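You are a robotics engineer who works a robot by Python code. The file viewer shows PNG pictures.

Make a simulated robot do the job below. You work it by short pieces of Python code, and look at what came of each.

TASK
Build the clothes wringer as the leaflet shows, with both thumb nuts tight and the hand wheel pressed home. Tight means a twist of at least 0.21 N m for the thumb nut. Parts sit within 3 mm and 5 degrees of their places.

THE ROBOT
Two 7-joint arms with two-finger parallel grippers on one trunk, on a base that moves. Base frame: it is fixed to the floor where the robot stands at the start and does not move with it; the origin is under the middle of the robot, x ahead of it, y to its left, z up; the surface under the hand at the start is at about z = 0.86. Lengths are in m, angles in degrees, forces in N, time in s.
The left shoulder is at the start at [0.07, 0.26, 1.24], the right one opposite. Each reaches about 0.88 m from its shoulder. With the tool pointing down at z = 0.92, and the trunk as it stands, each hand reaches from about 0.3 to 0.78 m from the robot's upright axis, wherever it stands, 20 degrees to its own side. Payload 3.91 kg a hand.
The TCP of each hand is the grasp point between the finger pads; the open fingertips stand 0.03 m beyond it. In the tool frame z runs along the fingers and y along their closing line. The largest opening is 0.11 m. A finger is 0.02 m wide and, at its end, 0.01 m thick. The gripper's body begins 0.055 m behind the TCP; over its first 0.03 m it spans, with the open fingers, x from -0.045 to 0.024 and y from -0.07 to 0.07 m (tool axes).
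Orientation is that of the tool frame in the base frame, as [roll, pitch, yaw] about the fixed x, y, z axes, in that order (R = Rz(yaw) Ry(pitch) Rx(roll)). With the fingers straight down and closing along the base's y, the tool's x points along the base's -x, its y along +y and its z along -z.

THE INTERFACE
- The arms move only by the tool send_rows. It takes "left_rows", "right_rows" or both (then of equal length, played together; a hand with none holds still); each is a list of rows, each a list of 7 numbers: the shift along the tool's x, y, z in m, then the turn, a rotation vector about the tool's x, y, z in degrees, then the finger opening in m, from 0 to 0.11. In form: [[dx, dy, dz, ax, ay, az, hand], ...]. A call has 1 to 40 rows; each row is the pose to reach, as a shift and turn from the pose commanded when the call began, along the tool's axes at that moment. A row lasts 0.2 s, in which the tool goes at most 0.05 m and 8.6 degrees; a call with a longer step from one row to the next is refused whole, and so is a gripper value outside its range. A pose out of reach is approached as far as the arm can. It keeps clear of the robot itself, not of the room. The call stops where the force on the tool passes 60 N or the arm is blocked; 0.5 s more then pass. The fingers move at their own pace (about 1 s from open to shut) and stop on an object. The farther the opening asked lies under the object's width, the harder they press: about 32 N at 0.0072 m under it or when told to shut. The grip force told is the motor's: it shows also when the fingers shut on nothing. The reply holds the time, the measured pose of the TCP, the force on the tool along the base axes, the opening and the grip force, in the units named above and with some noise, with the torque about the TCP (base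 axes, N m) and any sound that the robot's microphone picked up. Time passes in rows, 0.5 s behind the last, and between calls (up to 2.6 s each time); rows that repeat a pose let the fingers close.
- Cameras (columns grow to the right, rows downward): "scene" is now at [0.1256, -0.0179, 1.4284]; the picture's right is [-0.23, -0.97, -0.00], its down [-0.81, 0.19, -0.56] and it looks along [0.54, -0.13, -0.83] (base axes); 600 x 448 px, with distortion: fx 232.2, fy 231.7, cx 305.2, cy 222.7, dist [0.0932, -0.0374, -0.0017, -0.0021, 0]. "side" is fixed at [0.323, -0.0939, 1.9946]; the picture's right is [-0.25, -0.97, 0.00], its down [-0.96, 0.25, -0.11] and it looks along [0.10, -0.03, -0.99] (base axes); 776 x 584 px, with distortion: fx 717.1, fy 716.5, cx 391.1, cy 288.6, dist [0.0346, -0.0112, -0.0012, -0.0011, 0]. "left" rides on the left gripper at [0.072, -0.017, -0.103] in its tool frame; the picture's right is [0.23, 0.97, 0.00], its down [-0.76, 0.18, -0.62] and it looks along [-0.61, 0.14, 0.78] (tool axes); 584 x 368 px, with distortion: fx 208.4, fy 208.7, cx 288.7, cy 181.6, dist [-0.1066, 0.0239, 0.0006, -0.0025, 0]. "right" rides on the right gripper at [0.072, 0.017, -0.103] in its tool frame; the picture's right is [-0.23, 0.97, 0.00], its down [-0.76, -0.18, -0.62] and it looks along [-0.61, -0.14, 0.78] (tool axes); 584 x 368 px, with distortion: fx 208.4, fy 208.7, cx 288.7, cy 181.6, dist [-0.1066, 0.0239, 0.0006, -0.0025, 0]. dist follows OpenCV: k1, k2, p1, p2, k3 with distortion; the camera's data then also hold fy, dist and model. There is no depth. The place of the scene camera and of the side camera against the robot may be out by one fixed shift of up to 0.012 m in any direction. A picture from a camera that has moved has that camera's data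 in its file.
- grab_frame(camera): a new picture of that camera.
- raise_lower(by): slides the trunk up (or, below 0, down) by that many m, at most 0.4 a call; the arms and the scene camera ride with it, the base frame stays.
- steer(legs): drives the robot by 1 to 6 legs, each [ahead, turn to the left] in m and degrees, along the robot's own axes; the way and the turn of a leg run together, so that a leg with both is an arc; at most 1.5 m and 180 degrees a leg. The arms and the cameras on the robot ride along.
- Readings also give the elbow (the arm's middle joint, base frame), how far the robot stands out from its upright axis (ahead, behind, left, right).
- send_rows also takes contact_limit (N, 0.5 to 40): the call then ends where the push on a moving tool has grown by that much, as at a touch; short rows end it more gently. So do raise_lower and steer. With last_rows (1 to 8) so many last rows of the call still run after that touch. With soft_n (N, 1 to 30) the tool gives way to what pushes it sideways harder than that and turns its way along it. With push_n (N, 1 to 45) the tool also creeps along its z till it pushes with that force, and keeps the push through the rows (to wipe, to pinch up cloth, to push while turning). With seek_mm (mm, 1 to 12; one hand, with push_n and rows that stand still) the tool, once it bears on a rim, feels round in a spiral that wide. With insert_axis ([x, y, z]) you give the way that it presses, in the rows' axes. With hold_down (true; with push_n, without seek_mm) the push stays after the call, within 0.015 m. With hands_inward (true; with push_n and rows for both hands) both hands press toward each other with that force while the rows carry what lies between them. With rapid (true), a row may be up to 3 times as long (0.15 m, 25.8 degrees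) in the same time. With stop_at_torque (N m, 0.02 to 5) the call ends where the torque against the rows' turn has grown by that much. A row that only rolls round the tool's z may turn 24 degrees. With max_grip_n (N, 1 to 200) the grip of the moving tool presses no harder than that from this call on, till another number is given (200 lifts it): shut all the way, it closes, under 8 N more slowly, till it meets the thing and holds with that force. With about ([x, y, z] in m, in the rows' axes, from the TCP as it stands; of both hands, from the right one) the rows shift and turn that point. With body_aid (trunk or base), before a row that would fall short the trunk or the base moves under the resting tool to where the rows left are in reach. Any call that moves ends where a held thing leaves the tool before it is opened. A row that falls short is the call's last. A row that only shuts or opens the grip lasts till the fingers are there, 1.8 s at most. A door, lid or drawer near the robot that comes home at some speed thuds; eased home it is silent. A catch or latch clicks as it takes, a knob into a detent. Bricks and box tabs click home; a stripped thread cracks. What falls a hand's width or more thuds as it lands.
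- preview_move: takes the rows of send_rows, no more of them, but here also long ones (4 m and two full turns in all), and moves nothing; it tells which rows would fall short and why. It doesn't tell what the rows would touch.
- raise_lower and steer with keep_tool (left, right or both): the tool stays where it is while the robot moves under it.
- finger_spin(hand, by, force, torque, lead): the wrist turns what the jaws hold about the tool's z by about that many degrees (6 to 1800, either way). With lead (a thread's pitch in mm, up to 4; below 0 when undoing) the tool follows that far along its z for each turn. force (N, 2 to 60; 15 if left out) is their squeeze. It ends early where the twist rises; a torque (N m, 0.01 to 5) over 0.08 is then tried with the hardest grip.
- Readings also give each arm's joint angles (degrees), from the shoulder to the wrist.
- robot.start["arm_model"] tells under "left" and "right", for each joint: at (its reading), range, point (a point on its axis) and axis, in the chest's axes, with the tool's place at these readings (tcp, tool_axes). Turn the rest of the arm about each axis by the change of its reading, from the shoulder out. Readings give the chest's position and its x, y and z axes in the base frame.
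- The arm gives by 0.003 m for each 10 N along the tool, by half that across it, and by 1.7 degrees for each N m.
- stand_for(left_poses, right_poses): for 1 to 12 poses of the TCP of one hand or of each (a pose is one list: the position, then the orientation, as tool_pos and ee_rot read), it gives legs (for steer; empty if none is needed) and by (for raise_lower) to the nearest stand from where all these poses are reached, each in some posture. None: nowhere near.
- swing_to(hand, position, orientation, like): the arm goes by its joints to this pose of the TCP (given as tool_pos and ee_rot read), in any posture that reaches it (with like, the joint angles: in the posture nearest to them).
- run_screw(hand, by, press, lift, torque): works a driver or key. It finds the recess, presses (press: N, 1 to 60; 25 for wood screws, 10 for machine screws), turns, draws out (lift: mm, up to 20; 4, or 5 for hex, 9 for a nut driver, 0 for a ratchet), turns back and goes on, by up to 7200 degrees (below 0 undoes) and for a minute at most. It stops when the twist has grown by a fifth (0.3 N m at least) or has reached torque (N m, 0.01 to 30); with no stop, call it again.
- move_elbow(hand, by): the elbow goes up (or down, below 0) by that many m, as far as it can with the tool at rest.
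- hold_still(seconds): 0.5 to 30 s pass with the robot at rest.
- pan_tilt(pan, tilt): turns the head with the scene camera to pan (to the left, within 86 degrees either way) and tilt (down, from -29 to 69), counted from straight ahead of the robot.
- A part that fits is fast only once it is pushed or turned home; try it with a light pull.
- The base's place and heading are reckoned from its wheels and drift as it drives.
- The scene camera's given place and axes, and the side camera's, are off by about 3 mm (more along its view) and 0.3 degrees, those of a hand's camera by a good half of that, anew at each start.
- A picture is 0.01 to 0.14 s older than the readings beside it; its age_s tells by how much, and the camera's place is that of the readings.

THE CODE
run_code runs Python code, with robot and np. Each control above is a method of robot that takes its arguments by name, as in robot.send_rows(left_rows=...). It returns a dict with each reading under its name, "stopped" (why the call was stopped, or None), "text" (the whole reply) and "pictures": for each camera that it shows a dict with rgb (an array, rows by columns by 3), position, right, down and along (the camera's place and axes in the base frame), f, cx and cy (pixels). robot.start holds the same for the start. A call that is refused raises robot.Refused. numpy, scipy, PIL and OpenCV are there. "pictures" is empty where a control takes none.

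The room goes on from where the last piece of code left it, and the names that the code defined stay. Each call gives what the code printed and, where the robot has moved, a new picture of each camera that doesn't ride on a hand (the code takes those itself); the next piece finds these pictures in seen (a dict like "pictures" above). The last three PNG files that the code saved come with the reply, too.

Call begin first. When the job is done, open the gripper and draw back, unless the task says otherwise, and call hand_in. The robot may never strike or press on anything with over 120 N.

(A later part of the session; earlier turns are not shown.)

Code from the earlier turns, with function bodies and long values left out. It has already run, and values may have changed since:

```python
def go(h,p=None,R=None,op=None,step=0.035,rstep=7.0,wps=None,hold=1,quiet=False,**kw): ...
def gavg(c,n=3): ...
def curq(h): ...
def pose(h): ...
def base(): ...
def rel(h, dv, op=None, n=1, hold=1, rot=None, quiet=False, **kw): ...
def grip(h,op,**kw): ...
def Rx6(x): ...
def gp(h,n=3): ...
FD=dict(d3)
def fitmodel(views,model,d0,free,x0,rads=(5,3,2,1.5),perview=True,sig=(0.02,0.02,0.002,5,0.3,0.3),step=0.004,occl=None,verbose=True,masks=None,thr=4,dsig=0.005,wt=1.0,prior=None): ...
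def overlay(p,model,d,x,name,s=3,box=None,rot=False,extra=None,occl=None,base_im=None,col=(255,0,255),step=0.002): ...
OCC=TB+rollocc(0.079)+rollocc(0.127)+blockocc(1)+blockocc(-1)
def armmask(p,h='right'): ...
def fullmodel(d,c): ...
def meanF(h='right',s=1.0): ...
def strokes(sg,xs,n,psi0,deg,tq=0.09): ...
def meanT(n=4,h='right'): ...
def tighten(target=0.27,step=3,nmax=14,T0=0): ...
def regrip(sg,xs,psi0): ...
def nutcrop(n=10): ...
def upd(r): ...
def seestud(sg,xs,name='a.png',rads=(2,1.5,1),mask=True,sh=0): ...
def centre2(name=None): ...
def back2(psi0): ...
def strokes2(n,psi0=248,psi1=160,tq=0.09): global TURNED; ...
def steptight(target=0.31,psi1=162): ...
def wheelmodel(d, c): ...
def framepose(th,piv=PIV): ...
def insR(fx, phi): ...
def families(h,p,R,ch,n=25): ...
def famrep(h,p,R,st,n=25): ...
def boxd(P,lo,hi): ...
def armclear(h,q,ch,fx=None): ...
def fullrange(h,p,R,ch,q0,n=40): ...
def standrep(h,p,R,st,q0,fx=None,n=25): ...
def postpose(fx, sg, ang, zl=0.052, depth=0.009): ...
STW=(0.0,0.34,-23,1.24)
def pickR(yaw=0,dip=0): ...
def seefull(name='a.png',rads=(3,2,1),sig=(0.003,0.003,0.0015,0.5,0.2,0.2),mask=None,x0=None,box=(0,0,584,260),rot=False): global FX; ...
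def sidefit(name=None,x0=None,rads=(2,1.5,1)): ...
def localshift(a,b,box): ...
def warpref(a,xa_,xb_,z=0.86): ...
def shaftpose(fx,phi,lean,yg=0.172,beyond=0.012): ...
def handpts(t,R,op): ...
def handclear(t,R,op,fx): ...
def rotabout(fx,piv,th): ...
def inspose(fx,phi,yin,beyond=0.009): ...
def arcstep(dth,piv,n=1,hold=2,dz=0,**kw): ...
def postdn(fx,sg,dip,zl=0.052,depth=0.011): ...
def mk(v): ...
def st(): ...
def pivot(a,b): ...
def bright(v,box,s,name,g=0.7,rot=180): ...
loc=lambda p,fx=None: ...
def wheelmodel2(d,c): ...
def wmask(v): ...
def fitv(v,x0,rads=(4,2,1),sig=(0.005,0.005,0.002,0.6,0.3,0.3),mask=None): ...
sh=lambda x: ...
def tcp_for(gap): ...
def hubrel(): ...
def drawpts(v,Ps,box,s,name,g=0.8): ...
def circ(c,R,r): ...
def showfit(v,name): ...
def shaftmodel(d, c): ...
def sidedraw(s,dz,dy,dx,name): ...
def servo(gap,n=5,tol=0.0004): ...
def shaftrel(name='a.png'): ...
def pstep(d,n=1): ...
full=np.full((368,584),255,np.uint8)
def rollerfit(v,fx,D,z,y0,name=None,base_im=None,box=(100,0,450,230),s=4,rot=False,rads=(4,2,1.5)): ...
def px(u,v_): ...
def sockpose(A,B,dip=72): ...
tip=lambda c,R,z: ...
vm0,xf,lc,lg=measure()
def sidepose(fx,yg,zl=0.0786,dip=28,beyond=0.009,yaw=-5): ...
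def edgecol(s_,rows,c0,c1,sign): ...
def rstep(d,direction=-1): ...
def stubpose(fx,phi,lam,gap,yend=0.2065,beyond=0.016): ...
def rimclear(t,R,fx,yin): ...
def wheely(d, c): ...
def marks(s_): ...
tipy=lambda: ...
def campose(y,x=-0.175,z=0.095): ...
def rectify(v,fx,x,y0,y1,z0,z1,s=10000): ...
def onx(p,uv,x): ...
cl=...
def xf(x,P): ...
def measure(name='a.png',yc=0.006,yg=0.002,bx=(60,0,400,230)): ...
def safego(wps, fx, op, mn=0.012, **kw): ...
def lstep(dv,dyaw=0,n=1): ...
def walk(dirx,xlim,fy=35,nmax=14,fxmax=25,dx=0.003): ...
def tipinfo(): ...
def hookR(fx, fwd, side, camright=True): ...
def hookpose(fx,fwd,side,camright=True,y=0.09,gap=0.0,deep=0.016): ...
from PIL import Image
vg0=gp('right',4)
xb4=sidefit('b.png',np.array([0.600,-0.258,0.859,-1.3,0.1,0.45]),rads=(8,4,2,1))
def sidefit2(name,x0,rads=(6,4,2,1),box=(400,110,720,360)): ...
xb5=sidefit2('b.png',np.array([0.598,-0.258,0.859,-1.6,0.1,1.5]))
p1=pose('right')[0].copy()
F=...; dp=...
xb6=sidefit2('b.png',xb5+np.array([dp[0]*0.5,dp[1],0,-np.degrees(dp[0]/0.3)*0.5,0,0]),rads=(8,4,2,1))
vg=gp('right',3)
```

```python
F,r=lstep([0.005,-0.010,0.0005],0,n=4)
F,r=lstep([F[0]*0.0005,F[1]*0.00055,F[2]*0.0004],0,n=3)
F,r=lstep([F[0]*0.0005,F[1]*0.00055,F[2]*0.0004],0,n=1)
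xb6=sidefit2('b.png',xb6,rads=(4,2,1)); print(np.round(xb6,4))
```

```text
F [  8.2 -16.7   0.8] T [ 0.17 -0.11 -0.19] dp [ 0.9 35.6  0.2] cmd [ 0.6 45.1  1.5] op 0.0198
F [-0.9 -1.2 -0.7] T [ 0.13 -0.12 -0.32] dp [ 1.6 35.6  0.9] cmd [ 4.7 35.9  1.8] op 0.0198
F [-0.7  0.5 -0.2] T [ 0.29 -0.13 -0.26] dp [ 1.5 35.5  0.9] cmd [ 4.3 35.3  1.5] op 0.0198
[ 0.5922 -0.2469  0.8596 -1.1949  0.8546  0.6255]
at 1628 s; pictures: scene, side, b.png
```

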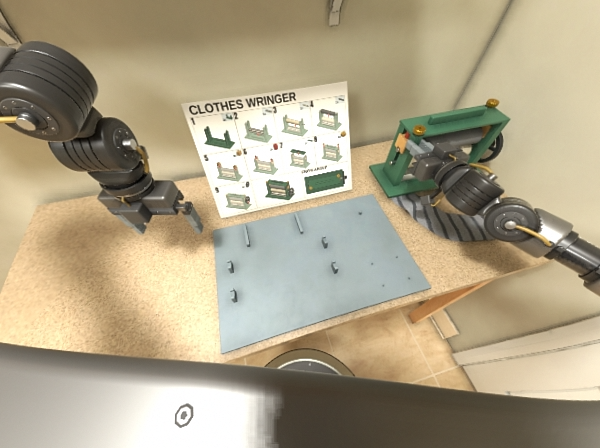

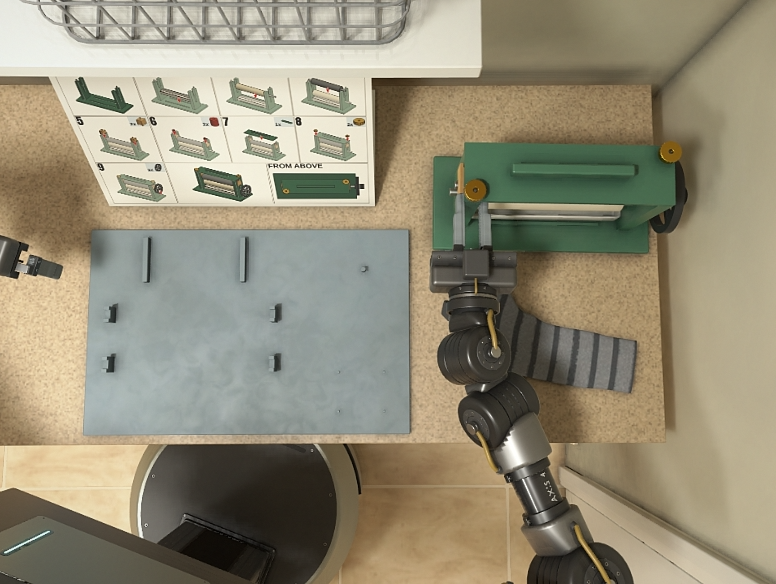

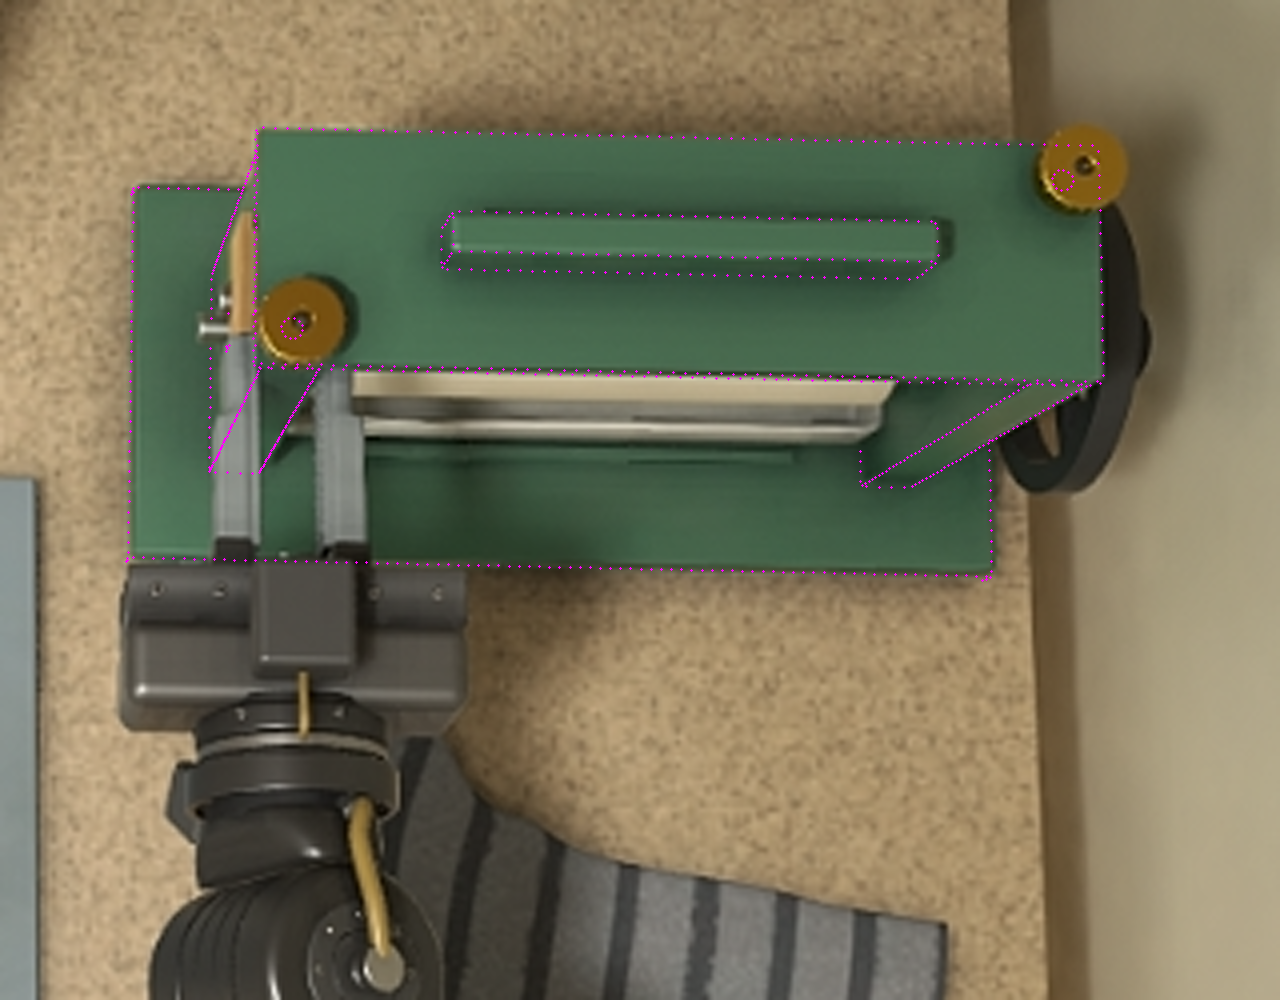

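```python
grip('right',0.034)
R=pose('right')[1]
r=rel('right',-0.065*R[:,2],n=7,hold=1,contact_limit=5)
xb6=sidefit2('b.png',xb6,rads=(4,2,1)); print(np.round(xb6,4))
FX=np.r_[xb6[0]-0.004,xb6[1]+0.002,0.863,xb6[3],0.7,0.2]
v=gp('right',4); xq=fitv(v,FX,rads=(5,3,2,1),sig=(0.004,0.004,0.003,0.5,0.7,0.7),mask=full)
bx=(20,0,440,230); overlay(v,fullmodel,FD,xq,'a.png',3,box=bx,rot=True,occl=OCC,step=0.003)
print(np.round(xq,4)); print(base(), cl(curq('left')))
```

```text
[r] p=[ 0.5363 -0.1181  1.0328] z=[ 0.992 -0.006 -0.129] x=[-0.129  0.001 -0.992] F=[ 0.3  0.4 -0.1] T=[-0.01  0.02 -0.02] op=0.0338 gf=0.1 el=[ 0.06 -0.24  1.07] q=[ 46  49 -63 107   9 -30  61]   
[r] p=[ 0.4722 -0.1172  1.0422] z=[ 0.992 -0.008 -0.125] x=[-0.125  0.001 -0.992] F=[-0.9  0.2 -0.4] T=[-0.01  0.02  0.  ] op=0.0338 gf=0.1 el=[ 0.01 -0.26  1.08] q=[ 40  57 -62 119  13 -33  59]   
[ 0.5917 -0.247   0.8602 -0.9201  1.1293  0.7146]
{} n [591] mad 0.19 [[ 0.5909 -0.2479  0.8633 -1.1018  0.2694 -0.1316]]
[ 0.5909 -0.2479  0.8633 -1.1018  0.2694 -0.1316]
[  0.0015   0.3486 -21.146 ] [0.06, 0.037]
at 1632 s; pictures: scene, side, b.png, a.png
```

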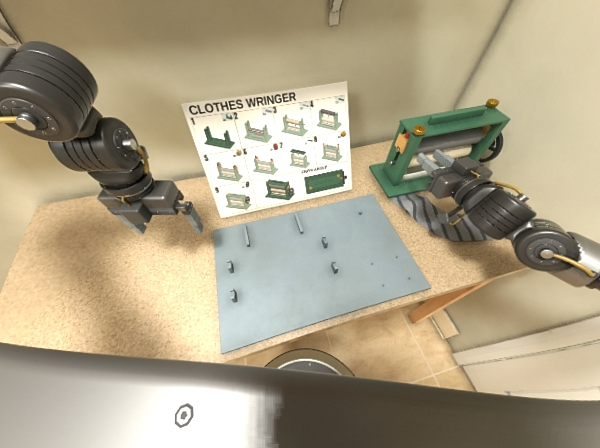

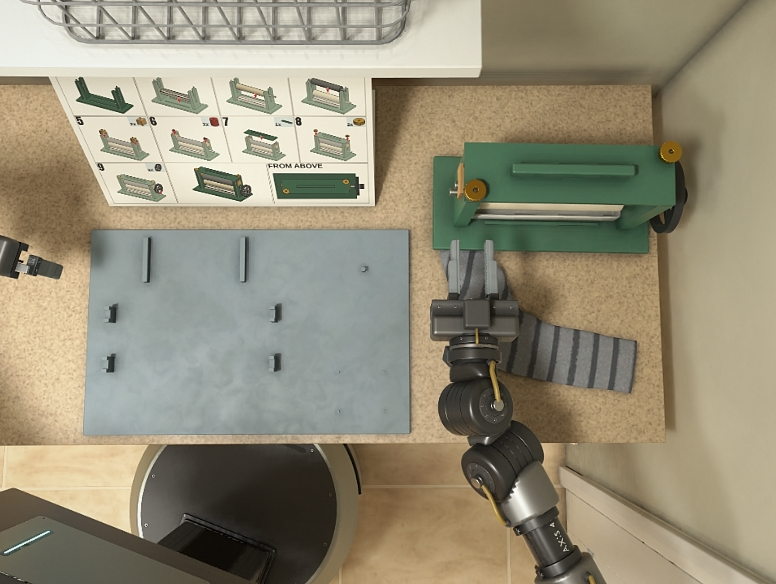

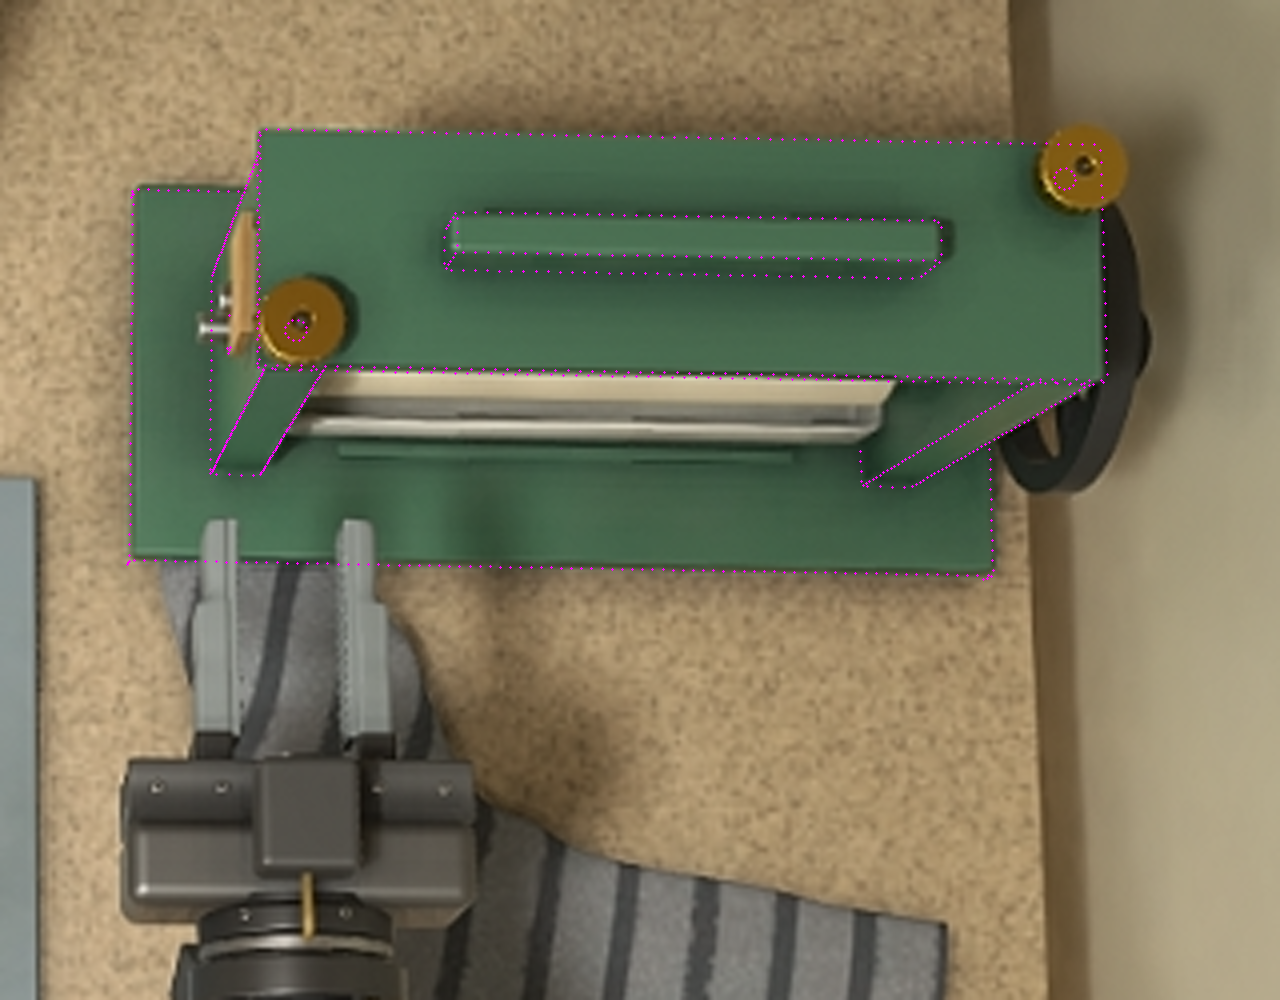

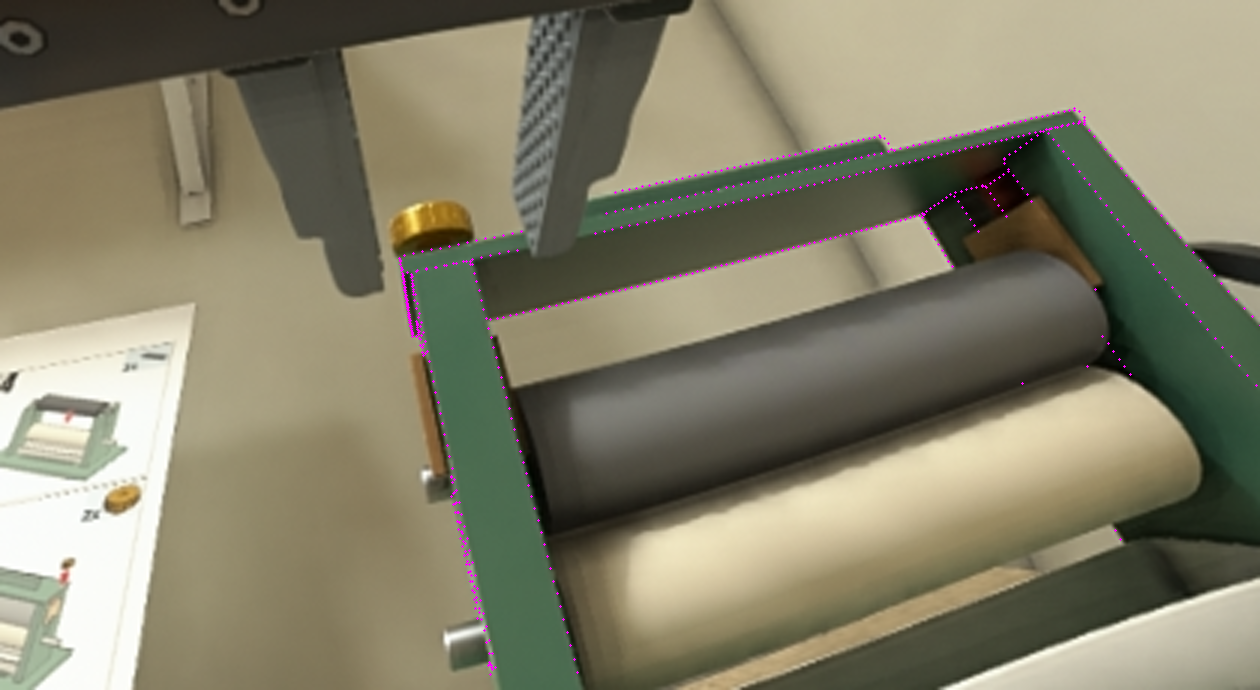

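```python
FX=np.r_[xq[:4],0.6,0.0]; FX[1]+=0.001
print(STW, vm0['tcp'][0], np.round(vm0['tcp'][1][:,2],2), handclear(*vm0['tcp'],0.09,FX))
print(standrep('right',*vm0['tcp'],STW,curq('right'),FX))
tv,Rv=vm0['tcp']
r=safego([(np.array([0.455,-0.115,1.03]),pose('right')[1]),(tv,Rv)],FX,0.034,step=0.012,hold=2,contact_limit=6); assert not r['stopped']
grip('right',0.09)
vm4,xm,lc,lg=measure('a.png',0.006,0.002); print(np.round(xm,4))
```

```text
(0.0, 0.34, -23, 1.24) [ 0.4962 -0.1074  0.9762] [ 0.89 -0.01 -0.46] {'finger': (0.316, 0.05, 0.105), 'tip': (0.324, 0.025, 0.093), 'body': (0.311, 0.084, 0.12), 'body2': (0.321, 0.108, 0.12), 'cam': (0.374, 0.144, 0.051)}
q [ 41  44 -48 111 -28 -43  75] m 33 el [ 0.05 -0.23  1.04] best {'wall': 0.178, 'table': 0.117, 'shelf': 0.377, 'frame': 0.104} worst {'wall': 0.136, 'table': 0.004, 'shelf': 0.373, 'frame': 0.104} j7 [ 32. 107.]
[r] p=[ 0.4951 -0.106   0.9752] z=[ 0.884 -0.015 -0.468] x=[-0.468  0.008 -0.884] F=[ 0.2  0.4 -0.7] T=[-0.03  0.   -0.02] op=0.0338 gf=0.0 el=[ 0.06 -0.26  1.09] q=[ 51  52 -65 112 -18 -40  81]   
[r] p=[ 0.4947 -0.1058  0.9757] z=[ 0.884 -0.015 -0.468] x=[-0.468  0.008 -0.884] F=[0.5 0.3 0.1] T=[ 0.01 -0.01  0.  ] op=0.0906 gf=0.0 el=[ 0.06 -0.26  1.09] q=[ 51  52 -65 112 -19 -41  81]   
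{} n [473] mad 0.16 [[ 0.5885 -0.246   0.8633 -1.1593  0.2289 -0.0005]]
roller in frame [ 0.9  5.4 77.9]
roller in frame [  0.6   1.7 126. ]
[ 0.5885 -0.246   0.8633 -1.1593  0.2289 -0.0005]
at 1639 s; pictures: scene, side, a.png
```

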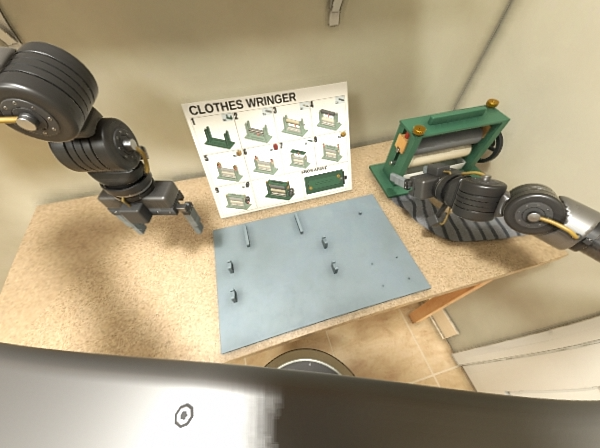

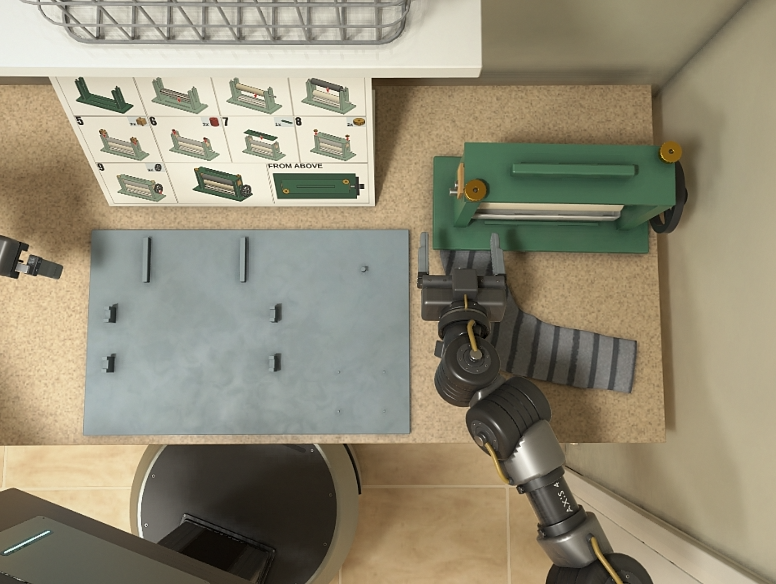

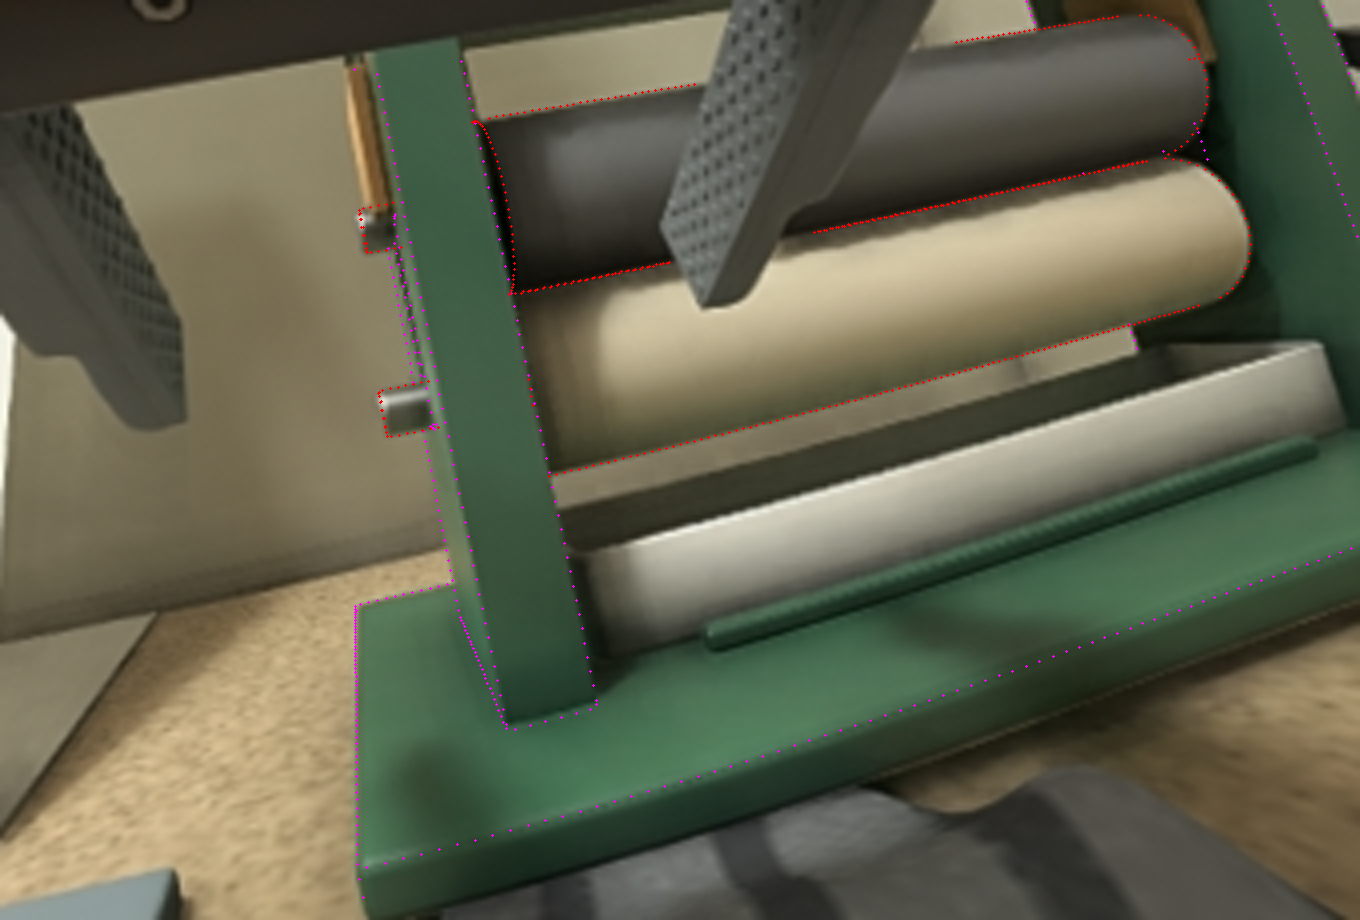

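```python
FX=np.r_[xm[:4],0.3,0]; FX[1]+=0.0015; ay=Rx6(FX)[:,1]
grip('right',0.0,quiet=True)
t,R=sidepose(FX,0.152+0.010+0.008,beyond=0.006,yaw=-12); print(t,handclear(t,R,0.0,FX)); print(standrep('right',t,R,STW,curq('right'),FX))
r=safego([(t-0.08*R[:,2],R)],FX,0.0,step=0.012,hold=3,contact_limit=5); assert not r['stopped']
r=go('right',t,R,step=0.006,contact_limit=4,hold=2); assert not r['stopped']
v=gp('right',4); bright(v,(150,100,450,330),4,'a.png',0.7,180)
s_=gavg('side',5); Image.fromarray(s_['rgb'].astype(np.uint8)).crop((590,160,710,250)).resize((1200,900),Image.BICUBIC).save('b.png')
Image.fromarray(s_['rgb'].astype(np.uint8)).crop((410,160,530,250)).resize((1200,900),Image.BICUBIC).save('c.png')
```

```text
[ 0.5713 -0.0702  0.9541] {'finger': (0.397, 0.009, 0.082), 'tip': (0.4, 0.013, 0.071), 'body': (0.356, 0.016, 0.098), 'body2': (0.371, 0.039, 0.098), 'cam': (0.43, 0.069, 0.029)}
q [ 44  28 -54  99 -11 -57  64] m 45 el [ 0.13 -0.17  1.  ] best {'wall': 0.242, 'table': 0.093, 'shelf': 0.355, 'frame': 0.041} worst {'wall': 0.193, 'table': 0.006, 'shelf': 0.27, 'frame': 0.041} j7 [-28. 144.]
[r] p=[ 0.5035 -0.0553  0.9919] z=[ 0.859 -0.2   -0.471] x=[-0.458  0.11  -0.882] F=[-0.3  0.2 -0.6] T=[0. 0. 0.] op=0.0 gf=25.2 el=[ 0.12 -0.23  1.07] q=[ 52  42 -65 117 -24 -66  91]   
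[r] p=[ 0.5696 -0.0693  0.955 ] z=[ 0.86  -0.2   -0.469] x=[-0.457  0.108 -0.883] F=[0.1 1.1 0.5] T=[-0.03 -0.03  0.03] op=0.0 gf=25.7 el=[ 0.15 -0.2   1.06] q=[ 54  36 -71 100 -10 -56  80]
at 1647 s; pictures: scene, side, a.png, b.png, c.png
```

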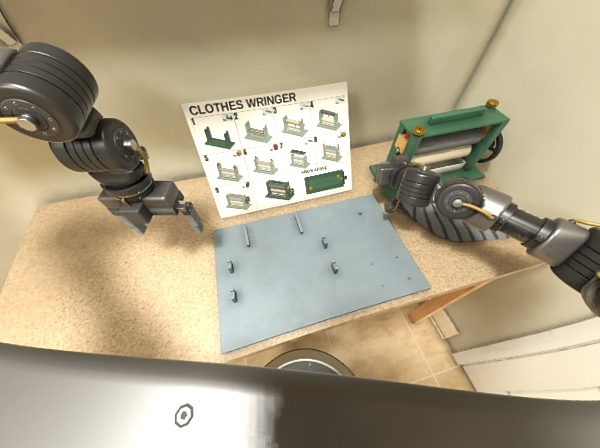

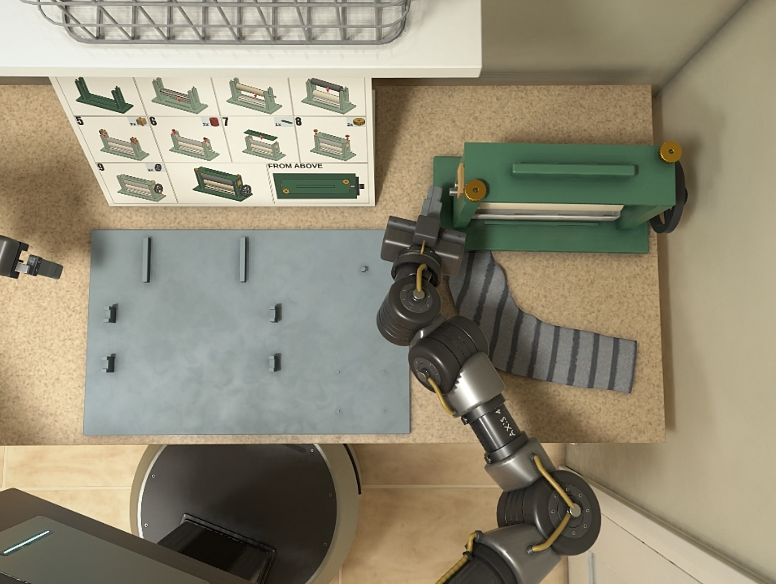

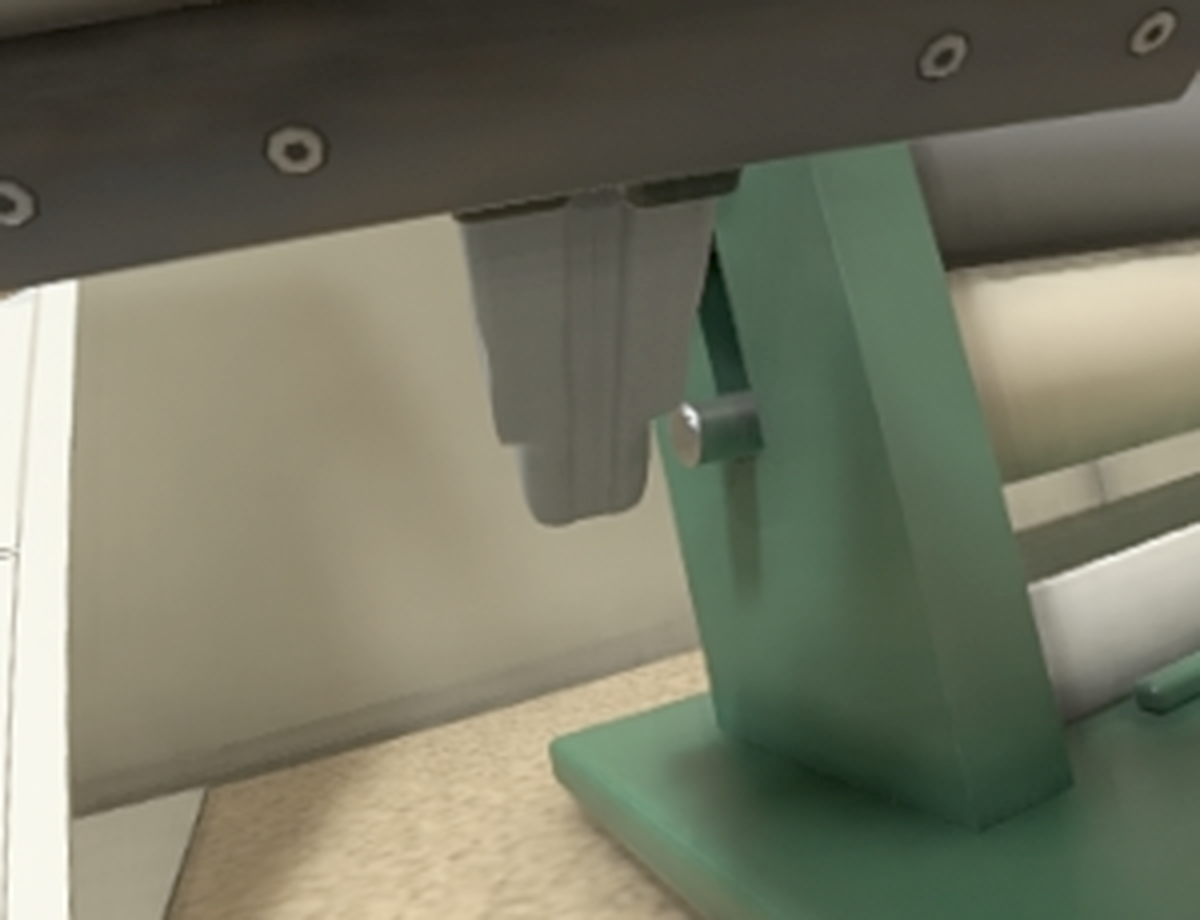

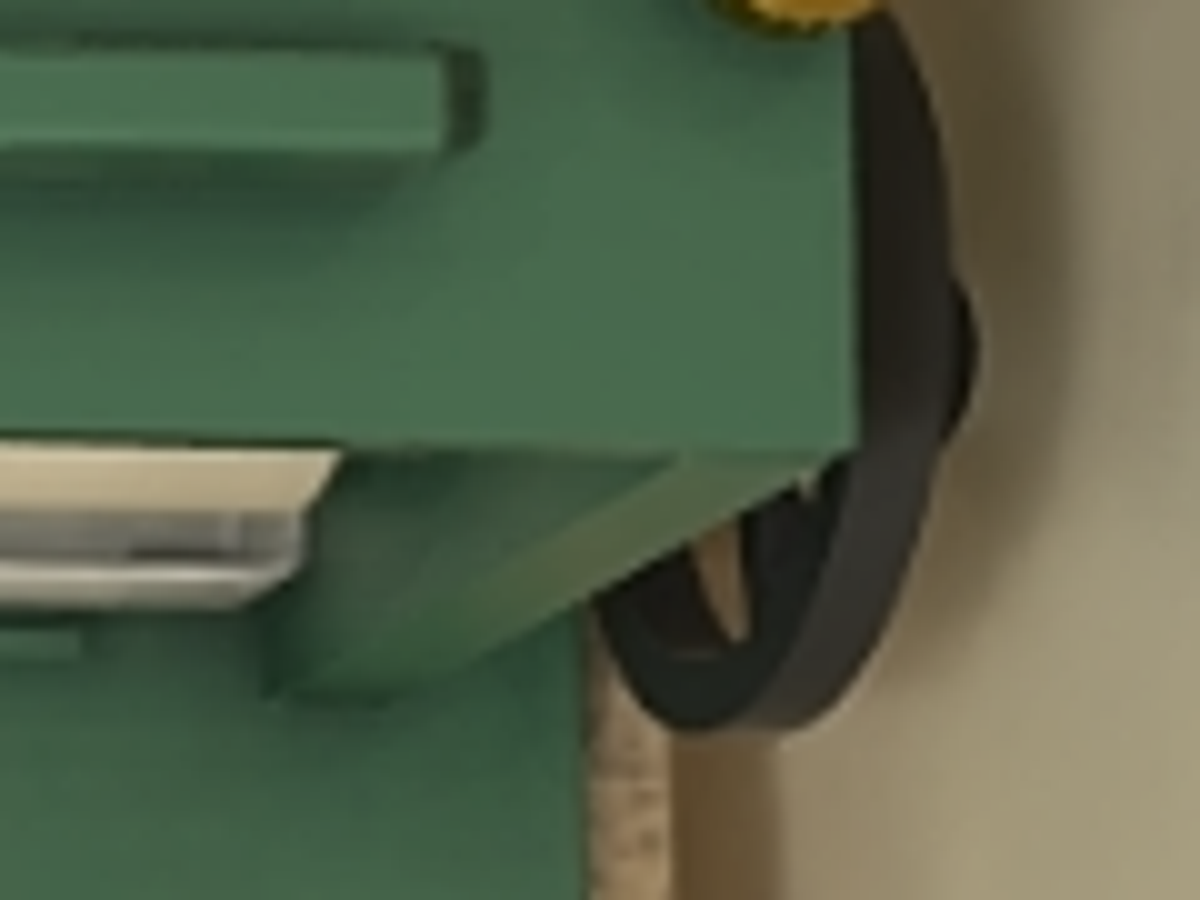

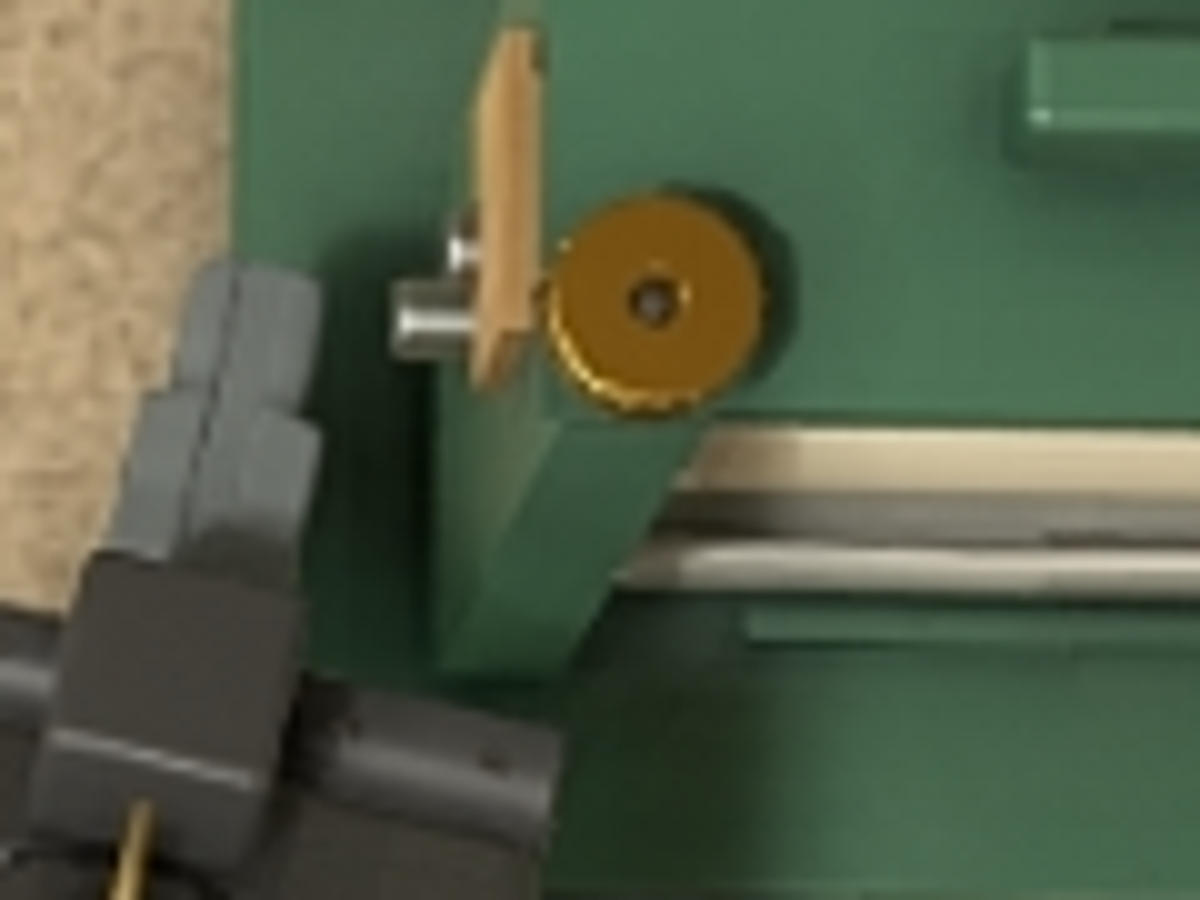

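```python
def marks(s_): return np.array([edgecol(s_,(205,210),612,634,-1),edgecol(s_,(192,197),682,700,1)])
m0=marks(gavg('side',6)); print(m0)
rel('right',0.002*R[:,2],hold=1,quiet=True)
r=rel('right',-0.014*ay,n=14,hold=0,contact_limit=3.5); F=meanF(); print(np.round(F,1))
tipy=lambda: Rx6(FX).T@(pose('right')[0]+0.024*pose('right')[1][:,2]-FX[:3]); y00=tipy()[1]; print(np.round(tipy(),4))
for i in range(22):
    F,tr,m=rstep(0.0012 if i<8 else 0.0009)
    if F[1]>22 or m.mean()>6.3 or tr>9.5: break
v=gp('right',4); bright(v,(150,100,450,330),4,'a.png',0.7,180)
```

```text
[622.3595 687.1532]
[r] p=[ 0.5721 -0.0803  0.9556] z=[ 0.858 -0.202 -0.473] x=[-0.46   0.11  -0.881] F=[0.4 1.2 0. ] T=[ 0.03 -0.01  0.04] op=0.0 gf=24.8 el=[ 0.15 -0.21  1.07] q=[ 54  37 -70  99 -11 -54  80]  STOP:stopped in row 14 (right hand): the force on the tool changed by as much as was asked; the commanded pose now  
[0.1 1.9 0. ]
[0.001  0.1598 0.0801]
F [0.7 3.7 0.3] tcp travel 0.2 roller, stub mm [0.1 0.1]
F [ 1.4  4.3 -0.3] tcp travel -0.3 roller, stub mm [0.1 0.1]
F [ 1.7  5.7 -0.5] tcp travel 0.0 roller, stub mm [0.2 0.2]
F [0.3 6.4 0.1] tcp travel 0.2 roller, stub mm [0.2 0.2]
F [-0.3  7.9 -0.2] tcp travel 2.0 roller, stub mm [0.3 0.3]
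F [-0.9  9.8 -0.8] tcp travel 1.8 roller, stub mm [0.3 0.3]
F [-0.9  9.6 -0.7] tcp travel 3.2 roller, stub mm [2.3 2.1]
F [-0.3  8.9 -0.6] tcp travel 4.5 roller, stub mm [4.6 4.3]
F [-0.8  9.9  1.1] tcp travel 4.6 roller, stub mm [4.6 4.3]
F [-0.8 10.3 -0.6] tcp travel 4.7 roller, stub mm [4.7 4.4]
F [-0.   9.9 -0.6] tcp travel 6.0 roller, stub mm [5.7 5.2]
F [ 0.2 11.1 -0.1] tcp travel 6.2 roller, stub mm [5.8 5.3]
F [ 0.3 12.3 -0.4] tcp travel 6.4 roller, stub mm [5.8 5.3]
F [-1.5 12.7 -0.7] tcp travel 6.5 roller, stub mm [5.7 5.4]
F [-1.4 13.8 -0.3] tcp travel 6.1 roller, stub mm [5.8 5.5]
F [-0.9 15.3 -0.7] tcp travel 6.2 roller, stub mm [5.8 5.5]
F [ 0.2 16.2 -1.1] tcp travel 8.5 roller, stub mm [6.2 6.2]
F [-0.1 16.7 -0.6] tcp travel 9.3 roller, stub mm [6.7 6.5]
at 1671 s; pictures: scene, side, a.png
```

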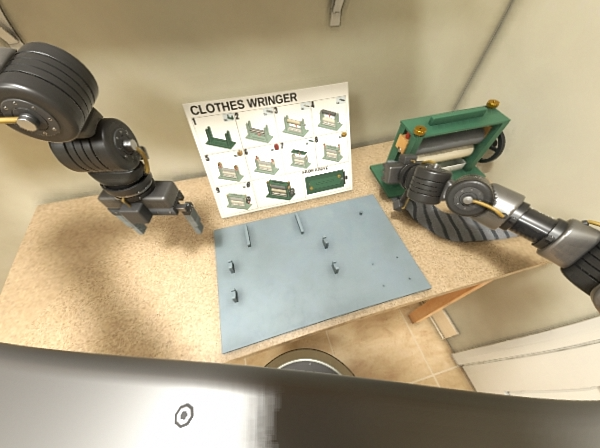

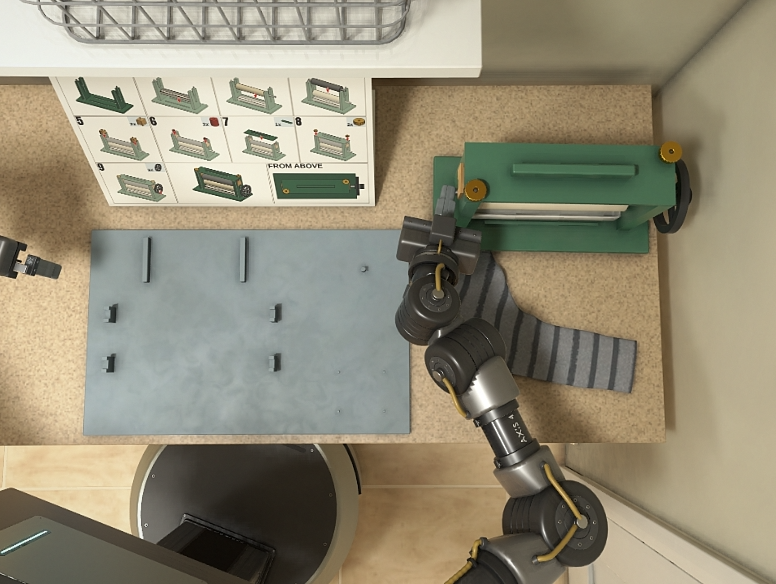

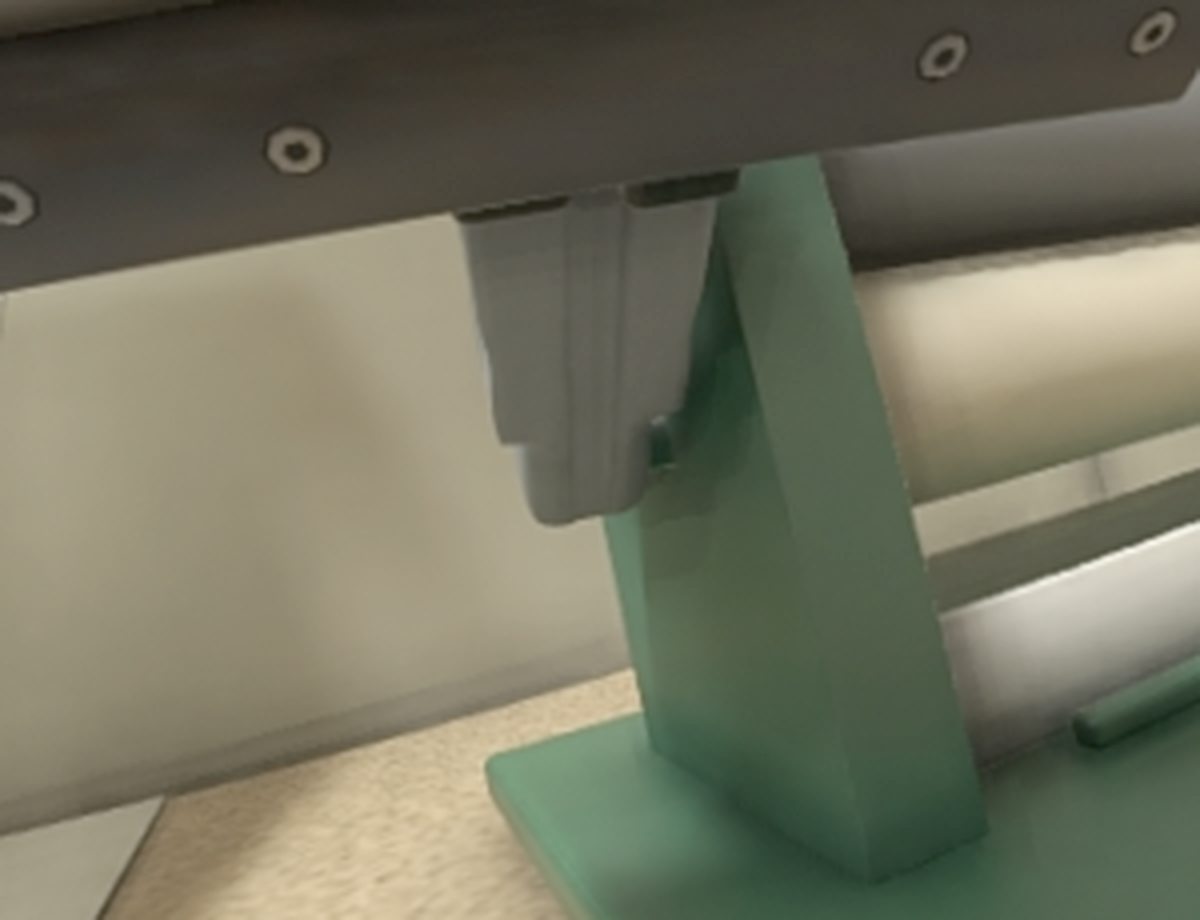

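```python
for i in range(8):
    F,tr,m=rstep(0.0007)
    if F[1]>22 or m.mean()>7.8 or tr>12.5: break
print(np.round(sidefit2(None,xb6,rads=(3,2,1)),4))
```

```text
F [ 0.2 16.4 -1.1] tcp travel 9.8 roller, stub mm [7.2 7. ]
F [ 0.3 16.6 -1.1] tcp travel 10.3 roller, stub mm [8.  7.7]
[ 0.5916 -0.2471  0.8612 -0.9292  1.1713  0.6998]
at 1673 s; pictures: scene, side
```

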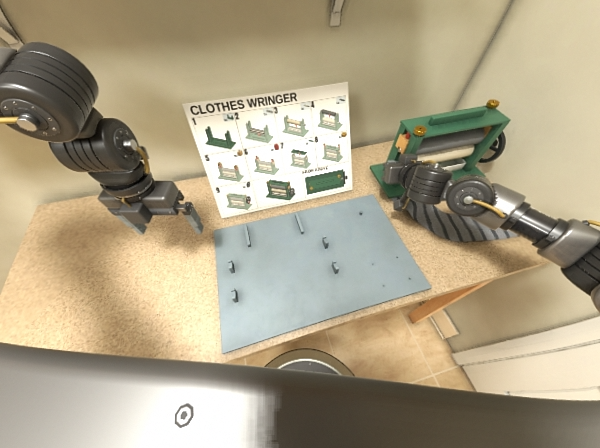

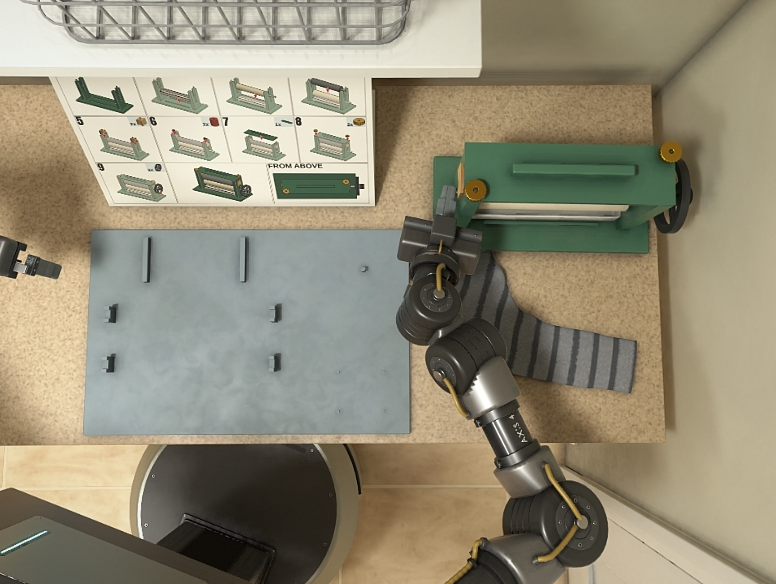

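```python
rel('right',0.020*ay,n=4,hold=1,quiet=True); print(np.round(meanF(),1), np.round((marks(gavg('side',5))-m0)*1.47,1))
R=pose('right')[1]
r=rel('right',-0.08*R[:,2],n=6,hold=1,quiet=True,contact_limit=5); assert not r['stopped']
r=safego([(tv,Rv)],FX,0.0,step=0.012,hold=2,contact_limit=6); assert not r['stopped']
grip('right',0.09,quiet=True)
vm5,xm,lc,lg=measure('a.png',-0.002,-0.003); print(np.round(xm,4))
```

```text
[0.  0.2 0.1] [8.1 7.7]
[r] p=[ 0.4955 -0.109   0.9778] z=[ 0.885 -0.013 -0.465] x=[-0.465  0.013 -0.885] F=[-0.1  0.1  0.6] T=[ 0.01 -0.01  0.02] op=0.0 gf=25.5 el=[ 0.06 -0.26  1.09] q=[ 50  52 -65 112 -18 -40  81]   
{} n [456] mad 0.16 [[ 0.5891 -0.2464  0.8647 -1.1057  0.1679  0.0265]]
roller in frame [ 1.1 -2.7 77.9]
roller in frame [  0.7  -3.4 126. ]
[ 0.5891 -0.2464  0.8647 -1.1057  0.1679  0.0265]
at 1683 s; pictures: scene, side, a.png
```

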